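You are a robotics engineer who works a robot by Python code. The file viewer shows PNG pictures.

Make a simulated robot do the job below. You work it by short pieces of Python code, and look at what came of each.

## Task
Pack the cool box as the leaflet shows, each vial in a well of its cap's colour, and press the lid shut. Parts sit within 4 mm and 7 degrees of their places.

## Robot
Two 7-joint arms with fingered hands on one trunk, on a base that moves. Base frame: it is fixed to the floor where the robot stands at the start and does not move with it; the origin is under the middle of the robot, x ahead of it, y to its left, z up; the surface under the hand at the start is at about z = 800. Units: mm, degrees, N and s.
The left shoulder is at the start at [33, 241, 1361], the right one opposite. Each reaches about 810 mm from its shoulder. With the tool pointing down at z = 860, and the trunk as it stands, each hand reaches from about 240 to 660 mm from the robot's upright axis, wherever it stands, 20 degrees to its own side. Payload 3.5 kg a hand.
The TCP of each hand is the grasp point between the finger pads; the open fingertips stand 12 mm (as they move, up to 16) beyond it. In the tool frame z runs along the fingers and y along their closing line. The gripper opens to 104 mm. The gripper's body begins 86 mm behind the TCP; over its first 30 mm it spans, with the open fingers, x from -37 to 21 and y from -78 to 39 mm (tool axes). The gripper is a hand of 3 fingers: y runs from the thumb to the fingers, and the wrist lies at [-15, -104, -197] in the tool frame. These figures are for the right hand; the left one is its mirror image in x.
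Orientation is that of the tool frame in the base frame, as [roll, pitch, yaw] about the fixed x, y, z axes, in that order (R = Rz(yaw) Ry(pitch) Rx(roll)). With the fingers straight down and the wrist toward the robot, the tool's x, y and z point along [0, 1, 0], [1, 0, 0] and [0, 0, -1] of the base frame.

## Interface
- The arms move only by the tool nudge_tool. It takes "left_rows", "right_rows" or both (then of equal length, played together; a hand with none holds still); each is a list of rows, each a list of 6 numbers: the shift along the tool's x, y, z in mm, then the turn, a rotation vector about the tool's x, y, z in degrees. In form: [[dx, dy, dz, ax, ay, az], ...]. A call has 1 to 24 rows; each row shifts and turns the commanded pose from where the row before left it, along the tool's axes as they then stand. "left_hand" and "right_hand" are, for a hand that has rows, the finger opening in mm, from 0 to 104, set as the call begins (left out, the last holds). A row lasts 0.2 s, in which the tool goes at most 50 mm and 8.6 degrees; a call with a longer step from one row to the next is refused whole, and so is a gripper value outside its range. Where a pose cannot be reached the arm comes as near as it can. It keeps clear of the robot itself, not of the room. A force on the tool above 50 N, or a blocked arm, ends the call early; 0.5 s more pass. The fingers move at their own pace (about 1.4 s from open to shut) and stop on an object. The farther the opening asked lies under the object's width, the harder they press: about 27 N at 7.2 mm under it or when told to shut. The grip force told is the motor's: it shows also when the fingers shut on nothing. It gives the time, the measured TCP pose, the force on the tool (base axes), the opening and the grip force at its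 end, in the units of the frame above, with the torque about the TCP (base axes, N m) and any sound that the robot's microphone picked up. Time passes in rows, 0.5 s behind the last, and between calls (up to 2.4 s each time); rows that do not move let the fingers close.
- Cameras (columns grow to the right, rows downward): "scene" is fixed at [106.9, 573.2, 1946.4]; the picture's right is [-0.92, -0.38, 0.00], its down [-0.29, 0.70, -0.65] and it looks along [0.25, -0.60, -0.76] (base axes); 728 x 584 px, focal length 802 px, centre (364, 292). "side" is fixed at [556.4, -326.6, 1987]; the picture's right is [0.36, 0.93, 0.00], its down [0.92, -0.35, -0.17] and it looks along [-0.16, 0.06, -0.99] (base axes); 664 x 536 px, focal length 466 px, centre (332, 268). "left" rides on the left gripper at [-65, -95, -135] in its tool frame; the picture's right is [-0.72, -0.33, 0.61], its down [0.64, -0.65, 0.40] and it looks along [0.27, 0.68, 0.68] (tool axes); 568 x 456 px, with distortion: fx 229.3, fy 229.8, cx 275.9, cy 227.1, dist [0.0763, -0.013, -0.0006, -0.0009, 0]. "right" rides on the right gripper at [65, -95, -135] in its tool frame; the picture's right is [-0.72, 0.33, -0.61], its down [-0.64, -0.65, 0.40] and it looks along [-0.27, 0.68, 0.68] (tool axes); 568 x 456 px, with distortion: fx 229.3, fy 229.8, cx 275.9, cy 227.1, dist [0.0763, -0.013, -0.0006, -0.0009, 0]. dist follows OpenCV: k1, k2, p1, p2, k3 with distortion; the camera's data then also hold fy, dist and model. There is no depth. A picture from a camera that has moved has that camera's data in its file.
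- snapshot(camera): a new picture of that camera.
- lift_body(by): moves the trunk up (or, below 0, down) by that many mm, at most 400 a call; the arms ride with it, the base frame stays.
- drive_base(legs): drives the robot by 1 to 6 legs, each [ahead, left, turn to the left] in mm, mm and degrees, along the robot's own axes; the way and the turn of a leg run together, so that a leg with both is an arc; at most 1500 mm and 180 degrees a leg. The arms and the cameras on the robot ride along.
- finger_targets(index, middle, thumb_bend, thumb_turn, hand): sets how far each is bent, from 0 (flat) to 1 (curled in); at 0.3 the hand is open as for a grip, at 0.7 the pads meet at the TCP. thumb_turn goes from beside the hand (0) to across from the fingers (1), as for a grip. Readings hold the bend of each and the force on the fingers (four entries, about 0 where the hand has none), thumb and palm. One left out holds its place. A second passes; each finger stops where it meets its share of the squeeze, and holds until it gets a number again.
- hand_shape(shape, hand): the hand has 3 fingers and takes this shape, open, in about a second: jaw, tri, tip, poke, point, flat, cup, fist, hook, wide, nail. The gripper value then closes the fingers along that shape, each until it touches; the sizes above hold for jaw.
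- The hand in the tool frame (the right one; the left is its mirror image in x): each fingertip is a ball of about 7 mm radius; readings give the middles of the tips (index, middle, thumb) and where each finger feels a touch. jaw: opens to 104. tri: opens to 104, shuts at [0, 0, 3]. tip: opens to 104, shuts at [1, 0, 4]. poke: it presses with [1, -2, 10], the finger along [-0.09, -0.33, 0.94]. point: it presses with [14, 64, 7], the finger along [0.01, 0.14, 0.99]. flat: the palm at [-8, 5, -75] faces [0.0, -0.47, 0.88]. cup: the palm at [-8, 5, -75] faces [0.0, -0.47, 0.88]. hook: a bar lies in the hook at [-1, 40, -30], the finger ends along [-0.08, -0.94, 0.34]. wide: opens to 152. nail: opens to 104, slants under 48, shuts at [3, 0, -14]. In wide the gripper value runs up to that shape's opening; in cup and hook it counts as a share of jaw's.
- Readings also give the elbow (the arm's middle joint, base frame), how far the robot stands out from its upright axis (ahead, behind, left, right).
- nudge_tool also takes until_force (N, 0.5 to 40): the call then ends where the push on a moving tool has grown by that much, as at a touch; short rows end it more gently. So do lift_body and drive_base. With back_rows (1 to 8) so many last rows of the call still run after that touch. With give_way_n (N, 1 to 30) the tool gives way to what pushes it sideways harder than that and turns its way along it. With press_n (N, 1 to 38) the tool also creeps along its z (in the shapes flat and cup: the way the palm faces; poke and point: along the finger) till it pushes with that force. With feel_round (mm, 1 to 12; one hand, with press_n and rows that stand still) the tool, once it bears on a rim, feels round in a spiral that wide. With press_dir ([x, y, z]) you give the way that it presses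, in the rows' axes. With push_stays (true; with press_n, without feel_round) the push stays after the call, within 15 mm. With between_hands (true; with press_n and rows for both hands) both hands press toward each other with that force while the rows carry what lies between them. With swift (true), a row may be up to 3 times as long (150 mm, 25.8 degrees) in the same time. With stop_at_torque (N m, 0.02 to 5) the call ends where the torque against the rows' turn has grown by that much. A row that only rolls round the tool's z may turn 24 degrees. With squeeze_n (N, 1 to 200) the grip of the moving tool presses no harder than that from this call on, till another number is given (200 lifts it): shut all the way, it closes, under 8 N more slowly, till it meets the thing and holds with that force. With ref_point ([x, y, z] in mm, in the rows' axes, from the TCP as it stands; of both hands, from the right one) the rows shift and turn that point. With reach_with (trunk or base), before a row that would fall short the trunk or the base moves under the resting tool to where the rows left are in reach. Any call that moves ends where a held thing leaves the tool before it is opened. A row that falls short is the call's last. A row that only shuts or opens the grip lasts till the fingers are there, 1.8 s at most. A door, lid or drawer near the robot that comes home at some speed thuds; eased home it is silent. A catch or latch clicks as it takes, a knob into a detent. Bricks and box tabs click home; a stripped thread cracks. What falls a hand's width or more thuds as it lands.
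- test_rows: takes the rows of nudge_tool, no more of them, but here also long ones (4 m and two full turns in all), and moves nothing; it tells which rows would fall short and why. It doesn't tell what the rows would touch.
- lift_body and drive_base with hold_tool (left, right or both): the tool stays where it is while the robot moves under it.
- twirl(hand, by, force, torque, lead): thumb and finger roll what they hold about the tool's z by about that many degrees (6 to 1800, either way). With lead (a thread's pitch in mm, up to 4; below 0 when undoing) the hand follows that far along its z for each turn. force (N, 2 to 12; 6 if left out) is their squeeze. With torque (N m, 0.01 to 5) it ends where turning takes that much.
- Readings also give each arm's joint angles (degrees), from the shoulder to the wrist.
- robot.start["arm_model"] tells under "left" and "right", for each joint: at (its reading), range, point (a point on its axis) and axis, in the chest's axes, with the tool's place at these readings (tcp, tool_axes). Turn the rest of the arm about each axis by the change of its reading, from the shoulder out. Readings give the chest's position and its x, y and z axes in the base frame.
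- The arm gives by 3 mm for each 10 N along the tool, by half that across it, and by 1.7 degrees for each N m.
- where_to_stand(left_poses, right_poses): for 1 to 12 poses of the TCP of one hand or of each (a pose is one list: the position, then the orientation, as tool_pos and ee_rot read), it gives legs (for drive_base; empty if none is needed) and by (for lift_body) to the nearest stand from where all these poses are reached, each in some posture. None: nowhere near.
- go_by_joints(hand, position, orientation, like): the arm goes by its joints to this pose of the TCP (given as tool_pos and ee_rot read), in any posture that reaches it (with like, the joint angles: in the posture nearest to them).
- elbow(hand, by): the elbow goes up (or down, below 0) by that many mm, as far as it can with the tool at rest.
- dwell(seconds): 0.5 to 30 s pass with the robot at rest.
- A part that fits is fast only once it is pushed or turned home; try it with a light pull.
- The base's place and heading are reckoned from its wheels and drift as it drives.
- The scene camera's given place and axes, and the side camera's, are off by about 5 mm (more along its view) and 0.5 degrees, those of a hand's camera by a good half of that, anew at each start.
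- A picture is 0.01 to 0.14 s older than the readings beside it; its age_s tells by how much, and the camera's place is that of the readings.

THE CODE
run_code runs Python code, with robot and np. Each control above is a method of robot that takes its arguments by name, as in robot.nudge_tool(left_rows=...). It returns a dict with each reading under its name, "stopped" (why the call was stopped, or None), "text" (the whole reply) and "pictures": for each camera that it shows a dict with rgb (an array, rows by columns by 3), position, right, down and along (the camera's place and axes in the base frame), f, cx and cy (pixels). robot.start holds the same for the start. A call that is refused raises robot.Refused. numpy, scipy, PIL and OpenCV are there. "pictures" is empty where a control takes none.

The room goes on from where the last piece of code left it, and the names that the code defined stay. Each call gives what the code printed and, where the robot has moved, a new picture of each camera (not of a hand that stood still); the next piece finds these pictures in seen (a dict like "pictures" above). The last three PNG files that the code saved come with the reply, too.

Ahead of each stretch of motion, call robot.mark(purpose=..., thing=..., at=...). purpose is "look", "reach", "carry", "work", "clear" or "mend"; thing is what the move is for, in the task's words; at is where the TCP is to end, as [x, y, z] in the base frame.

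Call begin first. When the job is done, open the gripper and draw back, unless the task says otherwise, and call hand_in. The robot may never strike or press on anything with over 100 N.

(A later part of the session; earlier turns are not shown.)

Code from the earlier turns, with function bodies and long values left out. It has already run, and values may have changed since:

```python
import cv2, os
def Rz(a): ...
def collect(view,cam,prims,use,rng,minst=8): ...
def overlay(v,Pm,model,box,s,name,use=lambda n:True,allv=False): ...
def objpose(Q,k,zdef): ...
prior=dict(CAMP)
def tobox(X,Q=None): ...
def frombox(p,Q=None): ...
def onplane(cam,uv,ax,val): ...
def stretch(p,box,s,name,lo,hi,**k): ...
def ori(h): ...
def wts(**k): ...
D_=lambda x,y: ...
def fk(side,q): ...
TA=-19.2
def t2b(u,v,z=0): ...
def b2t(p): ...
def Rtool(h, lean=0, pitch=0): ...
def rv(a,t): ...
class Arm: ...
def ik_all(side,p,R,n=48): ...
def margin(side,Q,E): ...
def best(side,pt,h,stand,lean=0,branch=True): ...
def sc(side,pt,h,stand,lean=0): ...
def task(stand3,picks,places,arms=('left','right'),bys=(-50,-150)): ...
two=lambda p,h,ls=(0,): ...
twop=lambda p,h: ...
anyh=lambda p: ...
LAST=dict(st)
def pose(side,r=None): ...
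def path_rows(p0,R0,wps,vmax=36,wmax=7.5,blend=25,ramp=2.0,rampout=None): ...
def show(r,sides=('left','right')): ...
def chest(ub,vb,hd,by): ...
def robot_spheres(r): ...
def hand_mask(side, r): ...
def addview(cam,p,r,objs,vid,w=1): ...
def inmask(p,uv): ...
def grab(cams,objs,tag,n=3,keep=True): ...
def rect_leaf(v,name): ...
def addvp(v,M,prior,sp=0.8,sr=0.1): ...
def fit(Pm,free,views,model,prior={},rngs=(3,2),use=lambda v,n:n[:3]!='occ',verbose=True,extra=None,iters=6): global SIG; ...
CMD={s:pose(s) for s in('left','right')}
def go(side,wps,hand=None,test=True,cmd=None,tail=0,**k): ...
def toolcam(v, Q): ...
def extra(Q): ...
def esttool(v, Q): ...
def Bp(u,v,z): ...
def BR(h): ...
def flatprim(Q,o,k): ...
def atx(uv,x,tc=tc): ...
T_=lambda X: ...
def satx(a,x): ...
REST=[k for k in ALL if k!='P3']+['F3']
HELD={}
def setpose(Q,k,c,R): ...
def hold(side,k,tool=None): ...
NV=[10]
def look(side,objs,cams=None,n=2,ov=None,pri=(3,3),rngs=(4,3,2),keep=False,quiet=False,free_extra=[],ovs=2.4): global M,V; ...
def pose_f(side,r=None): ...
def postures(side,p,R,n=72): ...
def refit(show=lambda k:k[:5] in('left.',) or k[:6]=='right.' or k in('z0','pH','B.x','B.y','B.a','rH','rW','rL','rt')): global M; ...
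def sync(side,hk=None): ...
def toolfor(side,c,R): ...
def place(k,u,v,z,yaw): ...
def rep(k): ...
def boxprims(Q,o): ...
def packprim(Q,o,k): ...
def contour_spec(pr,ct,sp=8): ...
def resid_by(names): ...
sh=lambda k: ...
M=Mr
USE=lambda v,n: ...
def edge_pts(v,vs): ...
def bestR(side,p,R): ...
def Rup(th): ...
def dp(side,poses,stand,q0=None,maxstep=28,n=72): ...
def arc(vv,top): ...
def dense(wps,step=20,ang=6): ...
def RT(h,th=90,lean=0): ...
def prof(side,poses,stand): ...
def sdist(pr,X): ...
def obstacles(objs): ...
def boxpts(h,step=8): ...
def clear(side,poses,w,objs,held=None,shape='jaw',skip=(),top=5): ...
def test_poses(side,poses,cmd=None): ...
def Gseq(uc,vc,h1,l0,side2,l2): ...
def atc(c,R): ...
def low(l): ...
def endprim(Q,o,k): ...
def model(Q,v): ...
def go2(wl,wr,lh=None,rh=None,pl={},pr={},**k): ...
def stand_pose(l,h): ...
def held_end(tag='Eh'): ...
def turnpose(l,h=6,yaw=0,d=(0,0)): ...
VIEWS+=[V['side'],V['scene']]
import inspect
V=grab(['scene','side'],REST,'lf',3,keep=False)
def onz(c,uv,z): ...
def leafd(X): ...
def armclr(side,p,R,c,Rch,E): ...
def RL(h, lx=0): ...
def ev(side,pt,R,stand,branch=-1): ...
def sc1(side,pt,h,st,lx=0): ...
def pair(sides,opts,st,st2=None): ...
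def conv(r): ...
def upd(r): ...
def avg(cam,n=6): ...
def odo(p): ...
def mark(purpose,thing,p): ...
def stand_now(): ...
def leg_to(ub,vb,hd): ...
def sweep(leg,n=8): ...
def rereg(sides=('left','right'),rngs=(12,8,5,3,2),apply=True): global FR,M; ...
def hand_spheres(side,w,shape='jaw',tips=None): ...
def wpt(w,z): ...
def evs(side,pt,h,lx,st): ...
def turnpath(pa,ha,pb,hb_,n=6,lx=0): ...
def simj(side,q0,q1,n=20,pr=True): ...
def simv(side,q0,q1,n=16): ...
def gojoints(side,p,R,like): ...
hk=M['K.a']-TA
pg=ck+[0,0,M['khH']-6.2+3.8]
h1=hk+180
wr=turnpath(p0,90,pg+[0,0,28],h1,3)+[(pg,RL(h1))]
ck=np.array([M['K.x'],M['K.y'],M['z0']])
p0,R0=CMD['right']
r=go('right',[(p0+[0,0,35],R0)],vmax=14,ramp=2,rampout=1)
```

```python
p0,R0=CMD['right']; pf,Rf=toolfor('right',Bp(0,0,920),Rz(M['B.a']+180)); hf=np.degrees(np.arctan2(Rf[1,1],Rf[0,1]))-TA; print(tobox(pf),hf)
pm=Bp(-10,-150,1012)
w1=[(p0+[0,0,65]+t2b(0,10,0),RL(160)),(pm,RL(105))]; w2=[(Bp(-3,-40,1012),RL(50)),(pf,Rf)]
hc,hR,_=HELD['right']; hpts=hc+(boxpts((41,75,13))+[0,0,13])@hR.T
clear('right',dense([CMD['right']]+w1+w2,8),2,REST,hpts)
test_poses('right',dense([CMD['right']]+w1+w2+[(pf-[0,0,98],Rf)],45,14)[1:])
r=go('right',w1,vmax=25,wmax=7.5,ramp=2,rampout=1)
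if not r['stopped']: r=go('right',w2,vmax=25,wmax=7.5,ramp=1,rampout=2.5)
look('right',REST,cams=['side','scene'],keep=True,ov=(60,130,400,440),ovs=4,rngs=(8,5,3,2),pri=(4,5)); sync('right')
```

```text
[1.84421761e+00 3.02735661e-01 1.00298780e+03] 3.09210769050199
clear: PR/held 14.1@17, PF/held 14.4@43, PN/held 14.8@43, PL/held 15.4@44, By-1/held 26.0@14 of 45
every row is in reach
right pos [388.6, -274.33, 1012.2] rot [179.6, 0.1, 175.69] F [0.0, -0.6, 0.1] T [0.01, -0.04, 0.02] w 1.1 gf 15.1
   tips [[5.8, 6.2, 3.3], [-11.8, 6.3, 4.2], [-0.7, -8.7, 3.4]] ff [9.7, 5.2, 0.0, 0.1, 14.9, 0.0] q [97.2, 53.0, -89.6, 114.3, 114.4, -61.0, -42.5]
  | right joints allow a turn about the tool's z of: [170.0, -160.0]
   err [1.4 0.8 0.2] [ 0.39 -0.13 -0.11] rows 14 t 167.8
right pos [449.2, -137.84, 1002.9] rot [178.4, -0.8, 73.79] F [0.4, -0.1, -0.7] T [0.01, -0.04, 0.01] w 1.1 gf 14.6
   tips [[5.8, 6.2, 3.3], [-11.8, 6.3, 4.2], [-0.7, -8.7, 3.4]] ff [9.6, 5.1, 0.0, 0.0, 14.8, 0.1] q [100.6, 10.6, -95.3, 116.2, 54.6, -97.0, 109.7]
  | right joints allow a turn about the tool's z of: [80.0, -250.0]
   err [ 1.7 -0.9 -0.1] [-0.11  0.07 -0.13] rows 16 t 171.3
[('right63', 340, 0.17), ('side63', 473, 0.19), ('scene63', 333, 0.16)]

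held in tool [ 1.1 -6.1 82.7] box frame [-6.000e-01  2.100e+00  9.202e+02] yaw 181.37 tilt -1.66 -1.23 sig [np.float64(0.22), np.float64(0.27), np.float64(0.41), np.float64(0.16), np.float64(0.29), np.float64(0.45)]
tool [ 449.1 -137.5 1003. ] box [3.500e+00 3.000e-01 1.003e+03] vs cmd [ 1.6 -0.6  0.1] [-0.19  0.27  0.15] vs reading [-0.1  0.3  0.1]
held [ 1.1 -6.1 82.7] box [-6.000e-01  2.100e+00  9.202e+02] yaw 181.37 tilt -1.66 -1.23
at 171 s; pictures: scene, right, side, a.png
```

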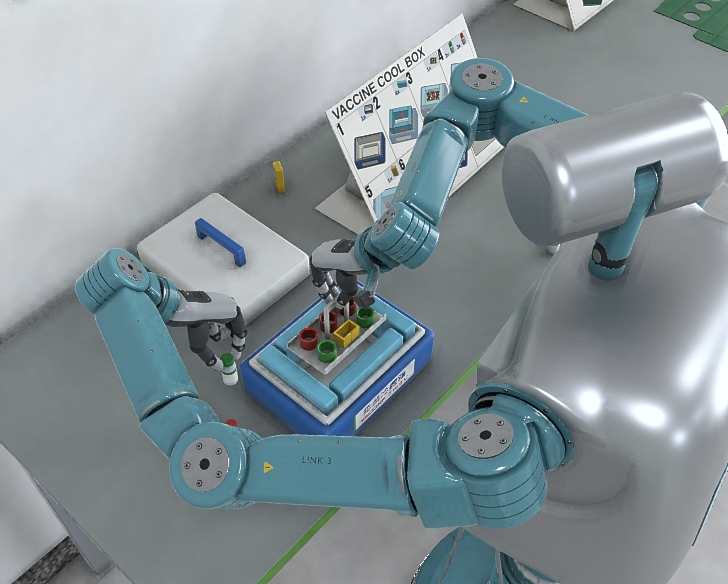

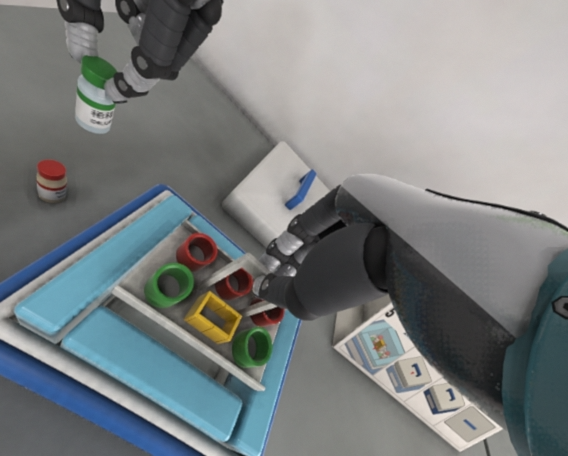

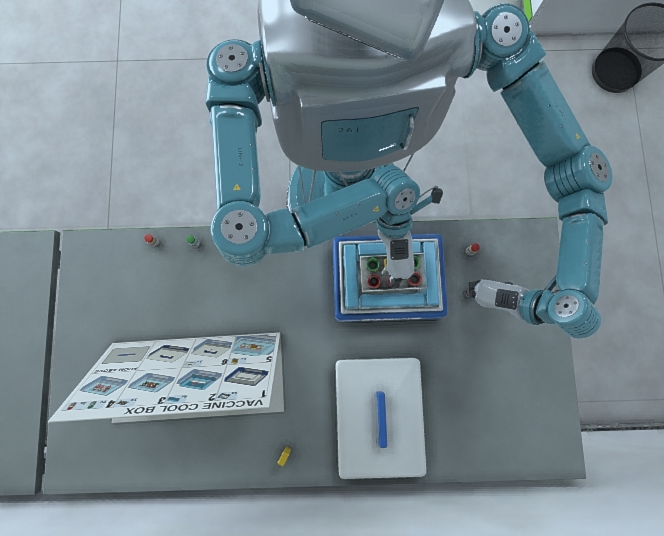

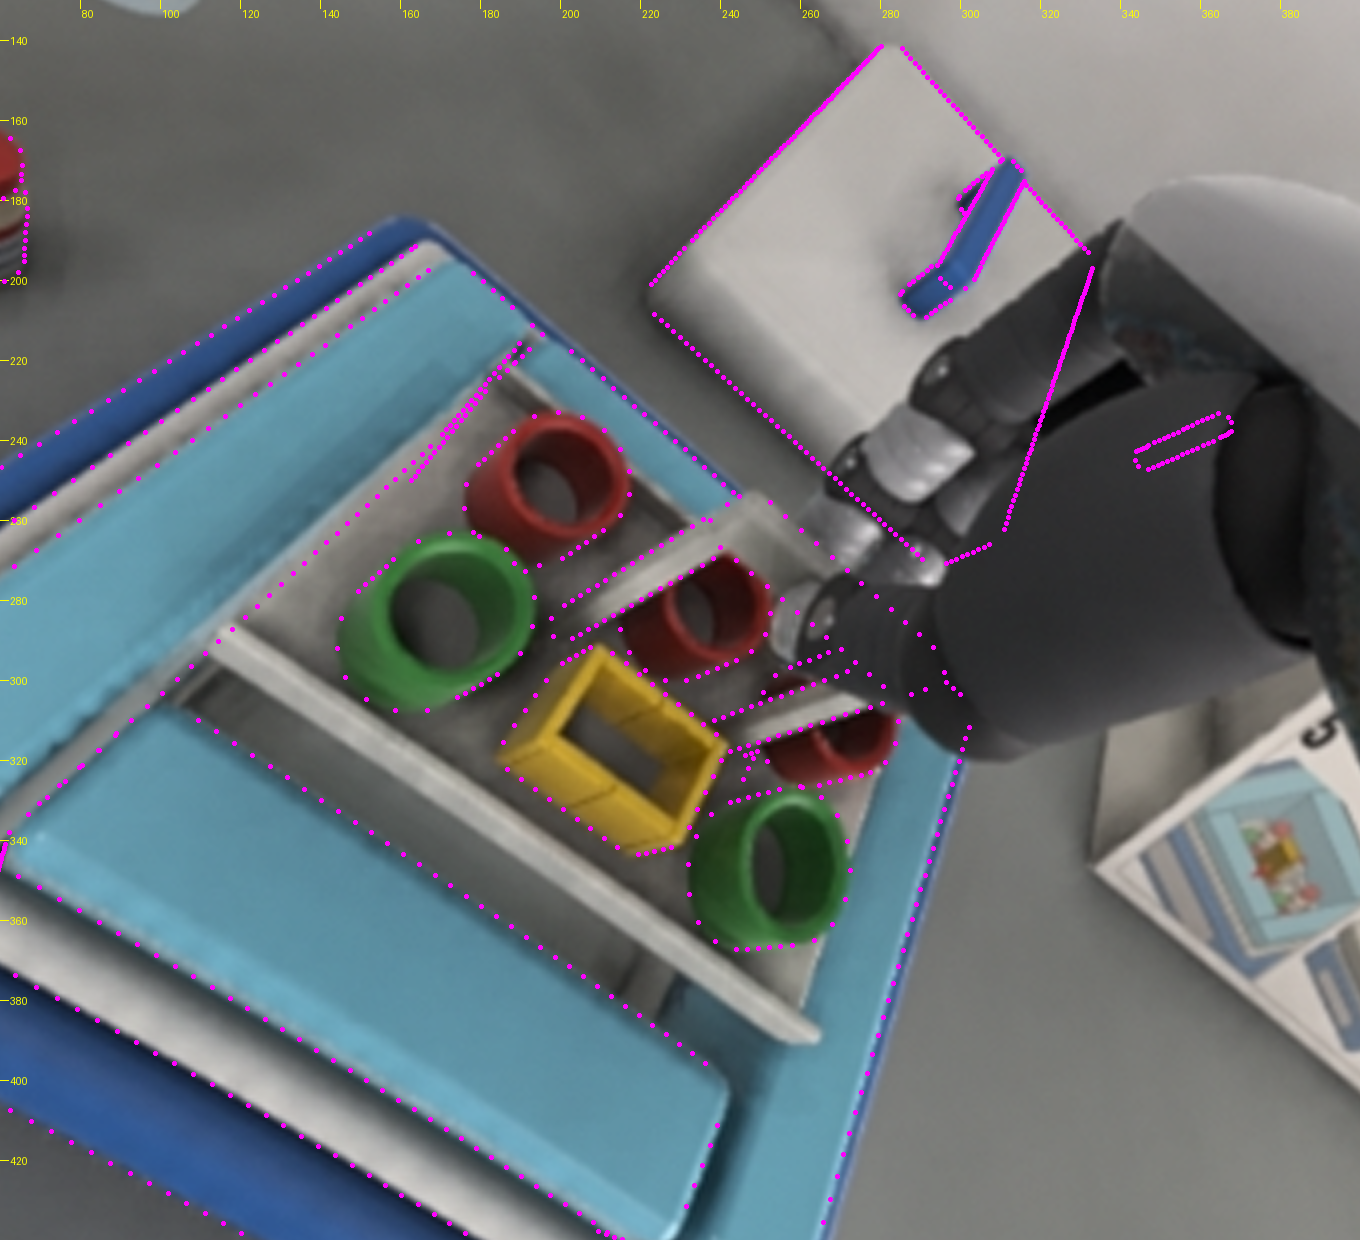

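```python
VV=V['right']; LV=dict(LAST)
refit(show=lambda k:k[:2]=='B.'); sync('right')
Ro=Rz(M['B.a']+180)
wr=[toolfor('right',Bp(0,0,912),Ro),toolfor('right',Bp(0,0,853),Ro)]
r=go('right',wr,vmax=9,wmax=1.5,blend=4,ramp=1,until_force=4)
look('right',REST,cams=['side','scene'],keep=True,ov=(60,130,400,440),ovs=4,rngs=(6,4,3,2),pri=(3,3)); sync('right')
```

```text
[('scene0', 668, 0.12), ('side0', 766, 0.15), ('left0', 382, 0.1), ('right0', 438, 0.14), ('left1', 286, 0.14), ('right1', 287, 0.14), ('scene1', 576, 0.12), ('right2', 185, 0.12), ('right3', 384, 0.14), ('side3', 717, 0.16), ('left4', 106, 0.13), ('left15', 403, 0.12), ('side15', 685, 0.16), ('left19', 137, 0.22), ('scene19', 502, 0.13), ('side19', 647, 0.16), ('left20', 469, 0.16), ('side20', 601, 0.16), ('scene20', 413, 0.13), ('right23', 160, 0.27), ('left24', 398, 0.19), ('right27', 282, 0.11), ('right29', 284, 0.17), ('right30', 58, 0.24), ('right31', 69, 0.3), ('right35', 269, 0.14), ('side35', 558, 0.17), ('scene35', 563, 0.14), ('right38', 360, 0.18), ('left41', 253, 0.17), ('right42', 410, 0.21), ('left43', 247, 0.16), ('left44', 63, 0.06), ('left46', 328, 0.22), ('left47', 269, 0.26), ('left51', 178, 0.11), ('left52', 157, 0.14), ('right57', 294, 0.15), ('scene57', 417, 0.17), ('side57', 526, 0.22), ('left58', 371, 0.22), ('right59', 272, 0.13), ('right60', 145, 0.17), ('right63', 339, 0.15)]
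B.x 445.74±0.18; B.y -136.69±0.19; B.a -19.05±0.04
held [ 1.1 -6.1 82.6] box [-7.000e-01  2.000e+00  9.204e+02] yaw 181.28 tilt -1.72 -1.55
right pos [448.31, -134.94, 936.2] rot [176.9, 0.7, 72.39] F [0.4, 0.0, -0.6] T [-0.02, -0.01, -0.03] w 0.5 gf 15.2
   tips [[5.8, 6.2, 3.3], [-11.8, 6.3, 4.2], [-0.7, -8.7, 3.4]] ff [9.6, 5.1, 0.1, 0.0, 14.6, 0.0] q [94.8, 7.4, -103.8, 113.4, 45.9, -95.4, 114.8]
  | right joints allow a turn about the tool's z of: [80.0, -80.0]
   err [0.6 1.9 0.4] [ 0.31 -0.29 -0.38] rows 10 t 174.7
[('right64', 330, 0.17), ('side64', 462, 0.21), ('scene64', 279, 0.14)]

held in tool [ 1.1 -6.6 82.3] box frame [6.000e-01 1.000e+00 8.533e+02] yaw 179.64 tilt -0.19 -0.07 sig [np.float64(0.24), np.float64(0.28), np.float64(0.42), np.float64(0.17), np.float64(0.29), np.float64(0.48)]
tool [ 448.7 -136.5  935.8] box [  2.8   1.1 935.8] vs cmd [ 1.   0.3 -0.1] [ 0.24 -0.2  -0.21] vs reading [ 0.4 -1.6 -0.4]
held [ 1.1 -6.6 82.3] box [6.000e-01 1.000e+00 8.533e+02] yaw 179.64 tilt -0.19 -0.07
at 175 s; pictures: scene, right, side, a.png
```

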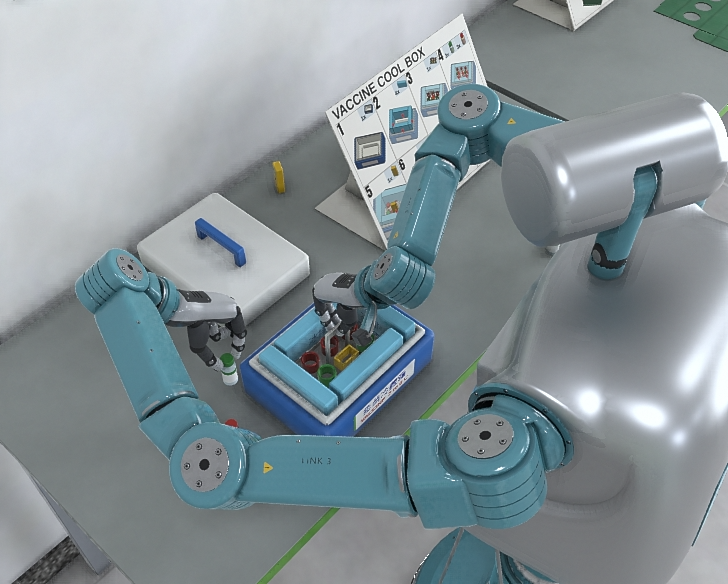

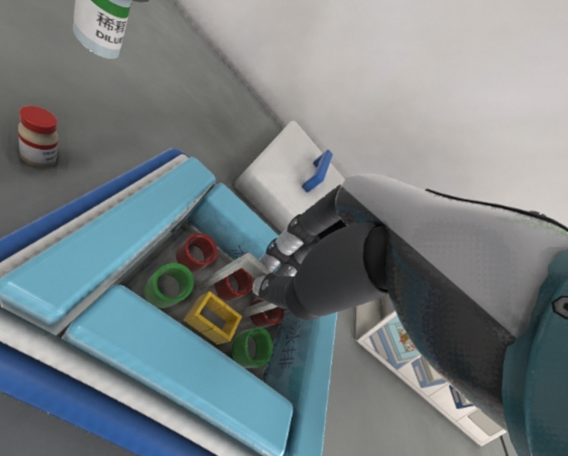

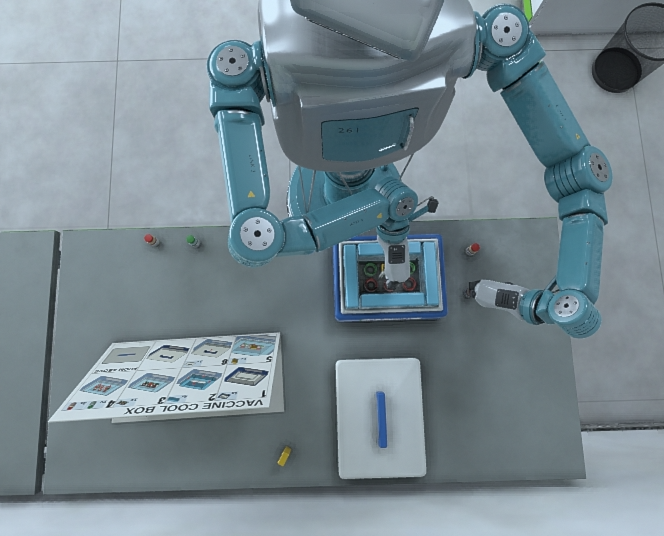

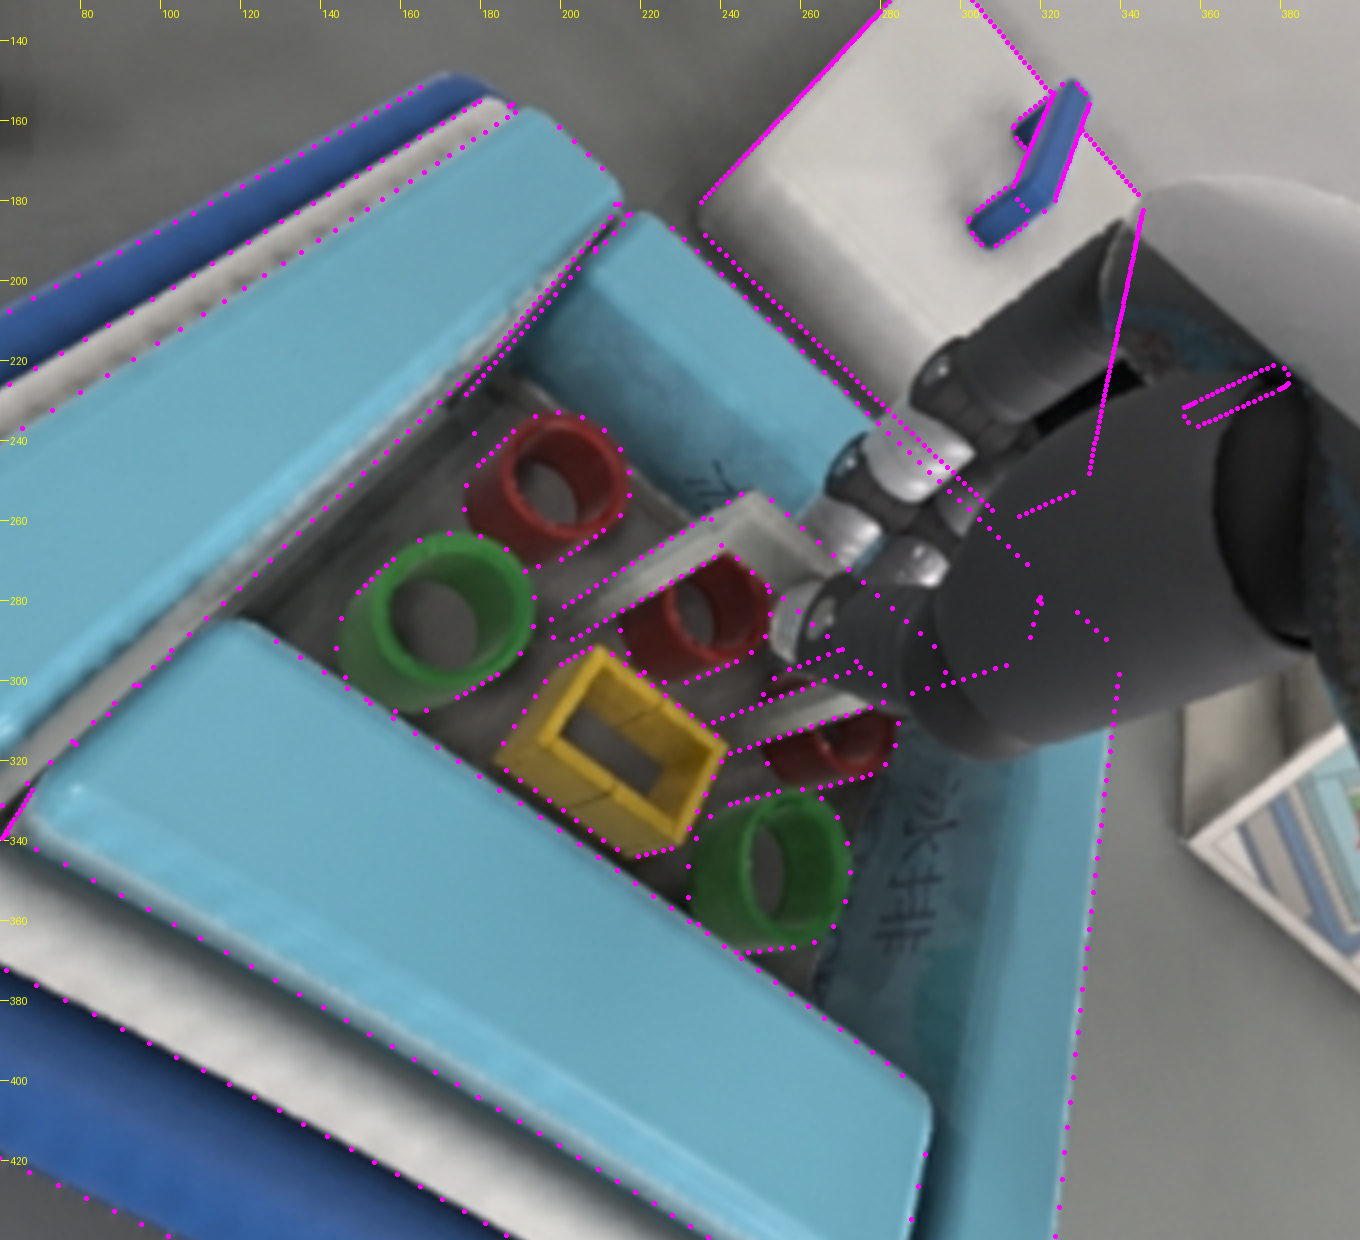

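```python
wr=[toolfor('right',Bp(-0.2,0,850),Ro),toolfor('right',Bp(-0.2,0,821.2),Ro)]
r=go('right',wr,vmax=3.5,wmax=1,blend=1,ramp=1,until_force=2.5)
look('right',REST,cams=['side','scene'],keep=True,ov=(60,130,400,440),ovs=4,rngs=(6,4,3,2),pri=(3,3)); sync('right')
```

```text
right pos [447.1, -135.24, 904.4] rot [176.5, 1.0, 73.09] F [-0.3, -0.2, 1.1] T [0.01, 0.01, -0.07] w 0.2 gf 15.2
   tips [[5.8, 6.2, 3.3], [-12.2, 5.5, 4.4], [-0.7, -8.7, 3.4]] ff [9.6, 5.4, 0.0, 0.0, 15.1, 0.0] q [91.4, 6.7, -107.0, 111.7, 41.4, -93.9, 115.6]
  | right joints allow a turn about the tool's z of: [80.0, -80.0]
   err [-0.6  1.7  0.7] [-0.13 -0.38  0.17] rows 11 t 177.2
[('right65', 287, 0.14), ('side65', 460, 0.21), ('scene65', 254, 0.15)]

held in tool [ 1.3 -7.2 82.4] box frame [-8.00e-01  5.00e-01  8.22e+02] yaw 179.63 tilt -0.06 -0.05 sig [np.float64(0.32), np.float64(0.33), np.float64(0.49), np.float64(0.2), np.float64(0.31), np.float64(0.52)]
tool [ 447.4 -136.3  904.7] box [1.400e+00 9.000e-01 9.047e+02] vs cmd [-0.3  0.7  1. ] [-0.26 -0.27  0.18] vs reading [ 0.3 -1.   0.3]
held [ 1.3 -7.2 82.4] box [-8.00e-01  5.00e-01  8.22e+02] yaw 179.63 tilt -0.06 -0.05
at 177 s; pictures: scene, right, side, a.png
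```

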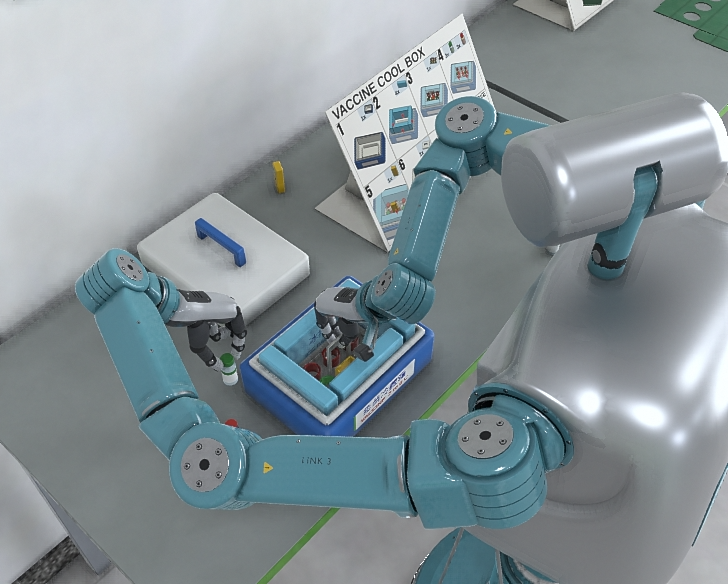

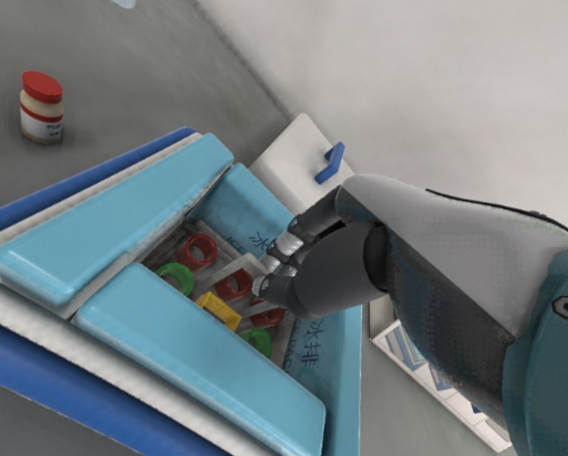

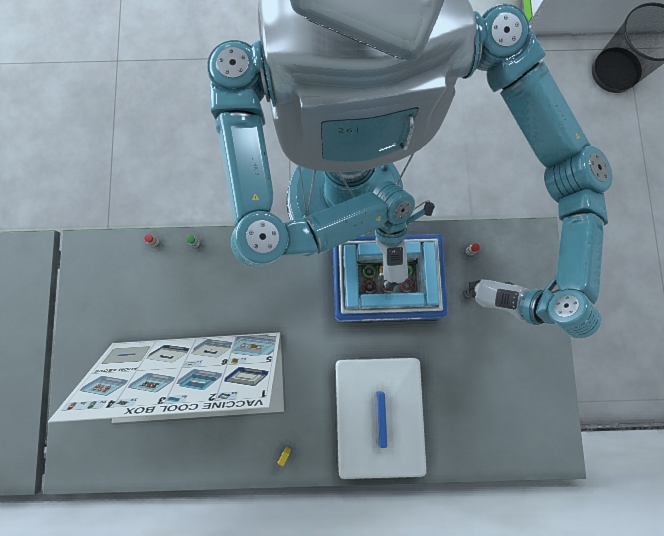

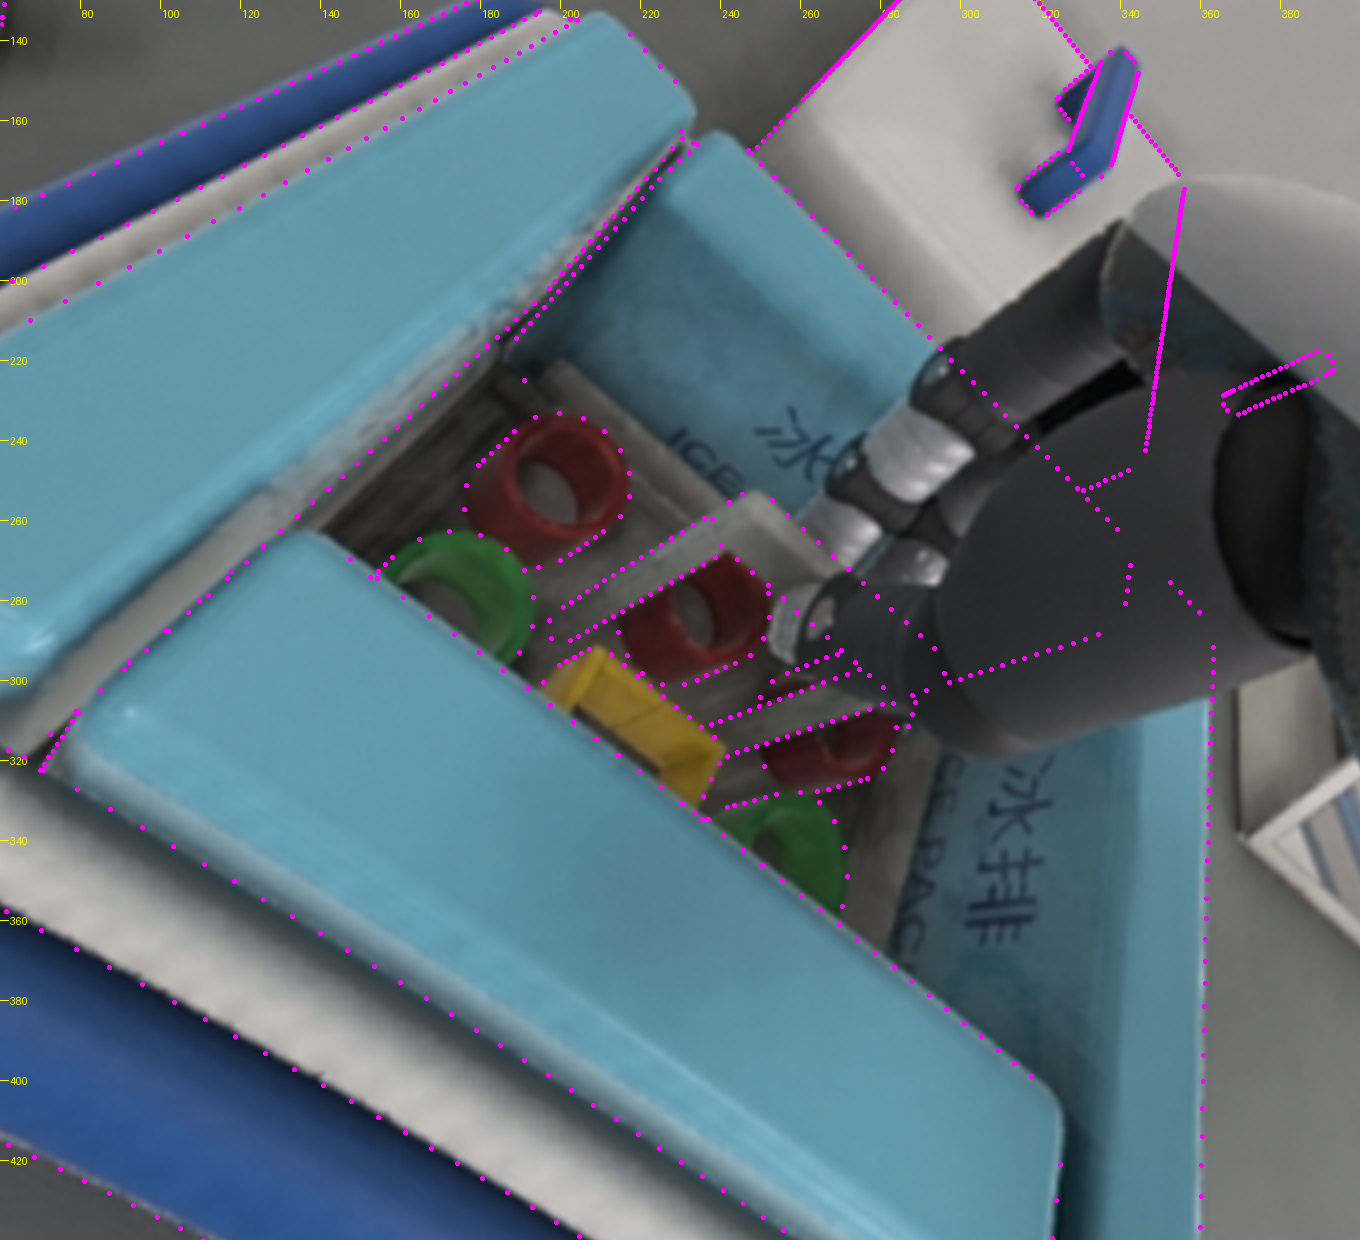

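```python
hk_=[o for o in V['right']['objs'] if o[:2]=='Kh'][0]; c,Rk=objpose(M,hk_,0); print(tobox(c))
fr=place('KB',-0.5,0.5,822.1,179.7); prior['KB.rx']=(0,0.1); prior['KB.ry']=(0,0.1); prior['KB.z']=(822.1,0.3)
def look2(side,others,pri=(3,3),rngs=(4,3,2),box=None):
    """held thing of `side` fitted in its own camera, the scene camera and earlier views `others` (hand unmoved since)"""
    global M,V
    NV[0]+=1; tag=str(NV[0]); pr=dict(prior); Q=dict(M); tp,tR=CMD[side]; hc,hR,kind=HELD[side]; hk=kind+'h'+tag; setpose(Q,hk,tp+tR@hc,tR@hR); fr=[]
    for a in('x','y','z','rx','ry')+(('a',) if kind in'TLKP' else ()): fr.append(hk+'.'+a); pr[hk+'.'+a]=(Q[hk+'.'+a],pri[0] if len(a)==1 and a!='a' else pri[1])
    V=grab([side,'scene','side'],REST+[hk],tag,3,keep=False); v=V[side]; addvp(v,Q,pr,0.8,0.12); fr+=[v['id']+'.'+a for a in 'xyzabc']
    vs=list(V.values())
    for o in others:
        o=dict(o); o['objs']=list(o['objs'])+[hk]; o['mask']=hand_mask_only(o); vs.append(o)
    Q=fit(Q,fr,vs,model,pr,rngs=rngs,verbose=lambda k:k.startswith(hk)); M=Q; addvp(v,M,prior,0.8,0.12)
    tp,tR=esttool(v,M); c,R=objpose(M,hk,0); CMD[side]=(tp,tR); HELD[side]=(tR.T@(c-tp),tR.T@R,kind)
    print('bottom in tool',HELD[side][0].round(1),'cap in tool',(HELD[side][0]+HELD[side][1]@[0,0,49.8]).round(1),'box',tobox(c).round(1),'axis',(R[:,2]@Rz(M['B.a'])).round(3))
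    return vs,hk
def hand_mask_only(o):
    m=np.zeros(o['rgb'].shape[:2],np.uint8); cv2.fillPoly(m,[np.int32(hand_mask(o['cam'],o['r']))],1); return m
V64=[v for v in VIEWS if v['id']=='right64'][0]
vs,hk=look2('left',[VV,V64],rngs=(8,5,3,2))
overlay(vs[3],M,model,(30,0,190,150),7,'a.png',lambda n:n.startswith(hk))
overlay(vs[0],M,model,(250,235,350,330),10,'b.png',lambda n:n.startswith(hk))
overlay(vs[4],M,model,(30,0,190,100),7,'c.png',lambda n:n.startswith(hk))
```

```text
[-8.10169813e-01  4.65232078e-01  8.22027816e+02]
[('left66', 188, 0.12), ('scene66', 217, 0.15), ('side66', 420, 0.2), ('right63', 382, 0.15), ('right64', 362, 0.17)]
gh66.x 551.61±0.49; gh66.y 19.43±0.31; gh66.z 944.10±0.41; gh66.rx -1.73±0.89; gh66.ry -1.57±0.44
bottom in tool [ 8.8 -1.1 49.8] cap in tool [-2.1 -3.2  1.3] box [ 49.1 182.1 944.1] axis [-0.005  0.04   0.999]
at 177 s; pictures: a.png, b.png, c.png
```

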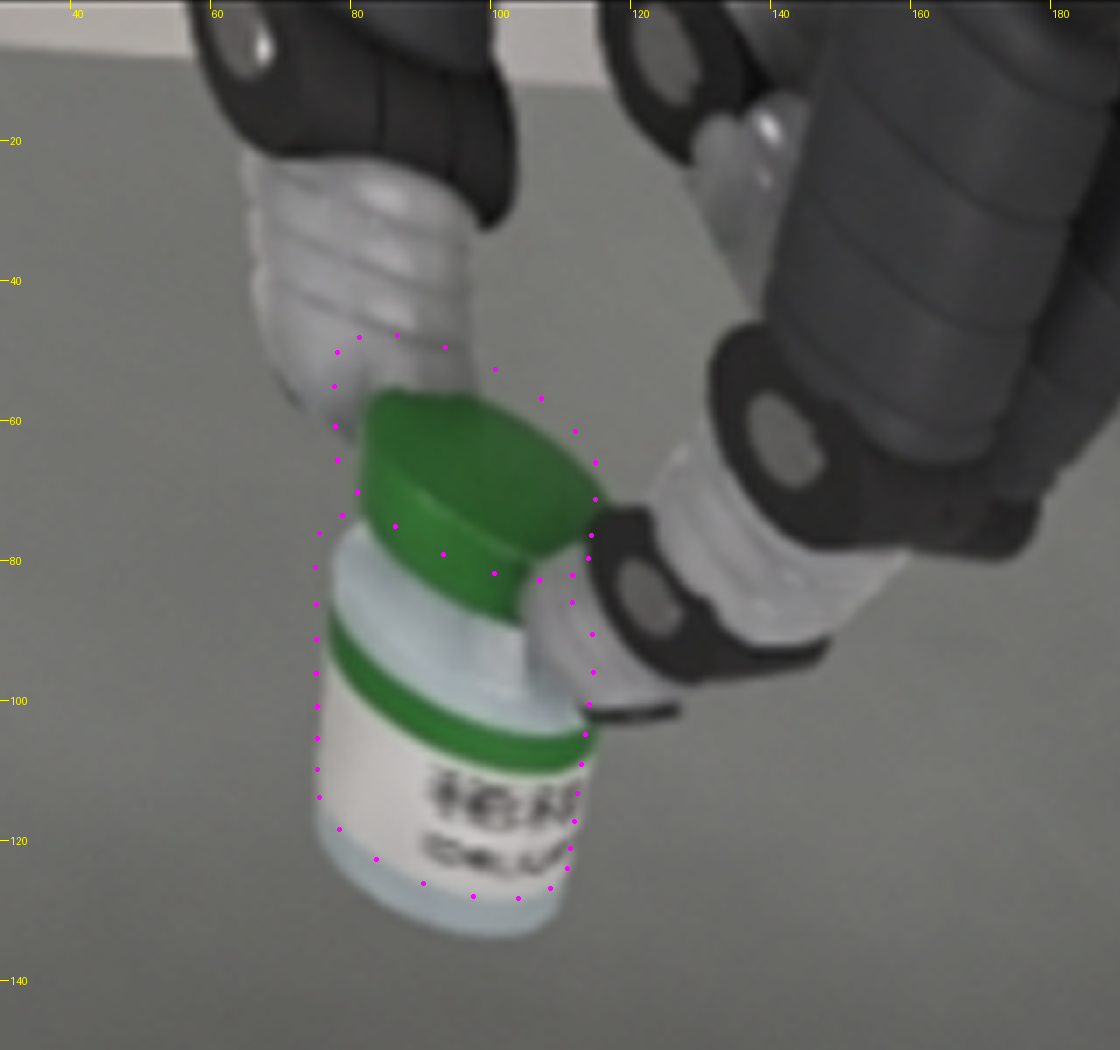

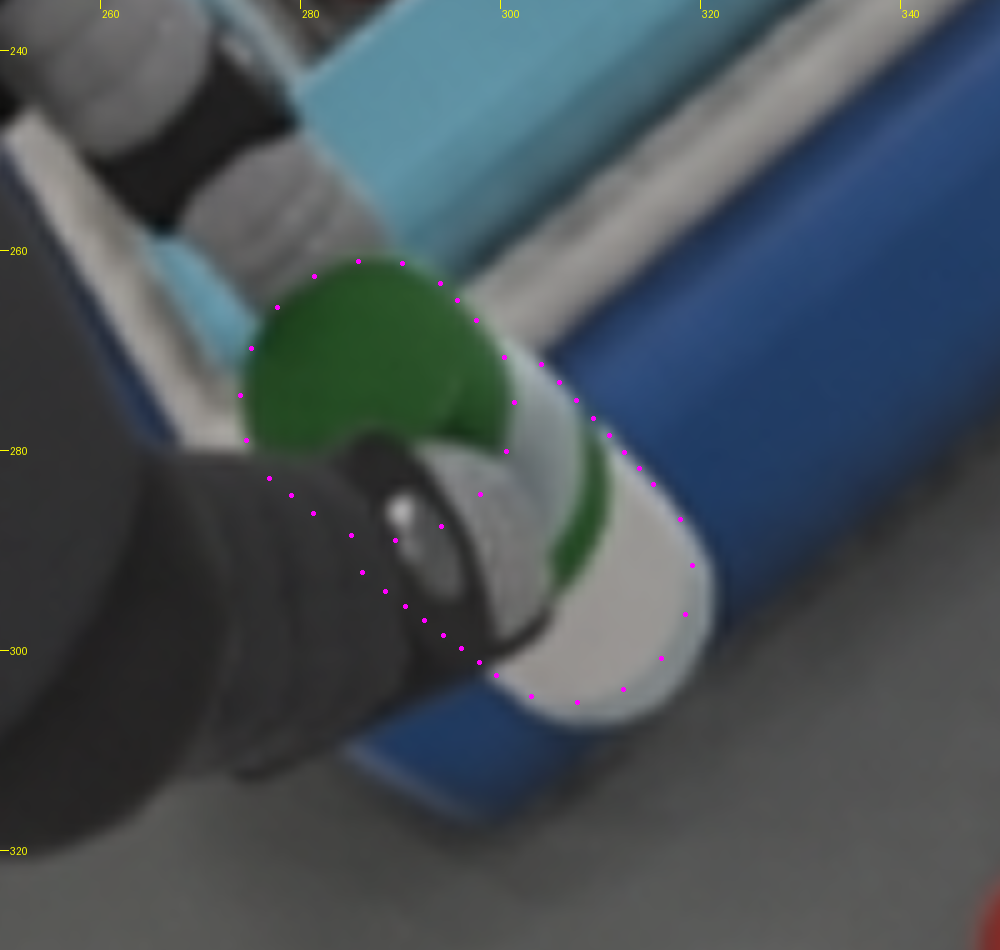

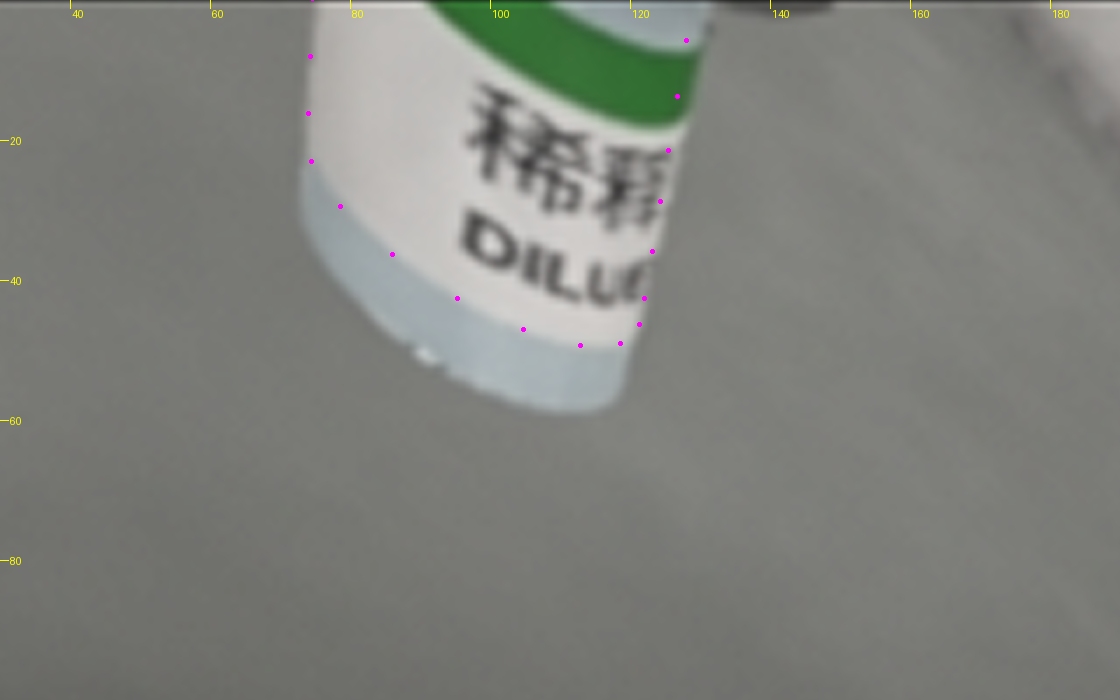

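```python
src=inspect.getsource(collect).replace("        if not ok.any(): continue","        if len(pr)>5 and 'botonly' in pr[5]: ok&=U[:,2]<-0.99\n        if len(pr)>5 and 'notop' in pr[5]: ok&=U[:,2]<0.99\n        if not ok.any(): continue")
exec(src)
def vialprims(Q,o,k):
    c,R=objpose(Q,k,Q['z0'])
    o[k+'cap']=('cyl',c+R@[0,0,Q['vH']-Q['cH']/2],R,Q['cR'],Q['cH']/2)
    o[k+'body']=('cyl',c+R@[0,0,18.2],R,Q['vR'],18,'notop')
    for n in('vz1','vz2','vz3'): o[k+n]=('cyl',c+R@[0,0,Q[n]+0.1],R,Q['vR']+0.1,0.1,'botonly')
M.update(vz1=6.,vz2=26.,vz3=30.)
for n in('vz1','vz2','vz3'): prior[n]=(M[n],3.)
tp,tR=CMD['left']; hc=np.array([9.6,-1.3,52.0]); hR=tR.T@RL(-100,0)@RL(-100,0).T; HELD['left']=(hc,tR.T,'g')
vs,hk=look2('left',[VV,V64],rngs=(3,2))
Q=fit(M,['vz1','vz2','vz3','vR','cR','cH','vH']+[hk+'.'+a for a in('x','y','z','rx','ry')]+[k+'.'+a for k in('r1','r2','g2','r3','g1') for a in 'xy'],vs+[v for v in VIEWS if v['id'] in('left46','left47','right60','left52','left51','right65','right42','left58')],model,prior,rngs=(3,2,1.5))
overlay(vs[3],Q,model,(10,20,170,210),6,'a.png',lambda n:n[0] in 'gr')
overlay(vs[0],Q,model,(250,235,350,330),10,'b.png',lambda n:n.startswith(hk))
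overlay(vs[4],Q,model,(0,0,160,180),6,'c.png',lambda n:n[0] in 'gr')
```

```text
[('left67', 198, 0.12), ('scene67', 222, 0.14), ('side67', 436, 0.21), ('right63', 402, 0.16), ('right64', 380, 0.18)]
gh67.x 552.12±0.45; gh67.y 19.99±0.24; gh67.z 941.16±0.41; gh67.rx 1.48±0.46; gh67.ry -1.16±0.81
bottom in tool [ 9.7 -1.9 52.5] cap in tool [-1.  -0.4  3.9] box [ 49.4 182.8 941.2] axis [-0.011 -0.031  0.999]
[('left67', 189, 0.12), ('scene67', 218, 0.13), ('side67', 428, 0.21), ('right63', 399, 0.13), ('right64', 376, 0.15), ('right42', 400, 0.19), ('left46', 327, 0.18), ('left47', 256, 0.23), ('left51', 183, 0.11), ('left52', 157, 0.15), ('left58', 358, 0.18), ('right60', 156, 0.2), ('right65', 298, 0.13)]
vz1 7.47±0.33; vz2 27.68±0.30; vz3 27.73±0.31; vR 11.11±0.06; cR 9.67±0.06; cH 8.22±0.31; vH 53.86±0.14; gh67.x 551.92±0.39; gh67.y 19.96±0.23; gh67.z 941.01±0.33; gh67.rx 1.37±0.43; gh67.ry -0.78±0.74; r1.x 451.88±0.12; r1.y 94.66±0.09; r2.x 549.58±0.08; r2.y 46.18±0.07; g2.x 180.00±0.26; g2.y -562.78±0.19; r3.x 140.49±0.29; r3.y -660.01±0.27; g1.x 785.37±0.19; g1.y -139.69±0.20
at 177 s; pictures: a.png, b.png, c.png
```

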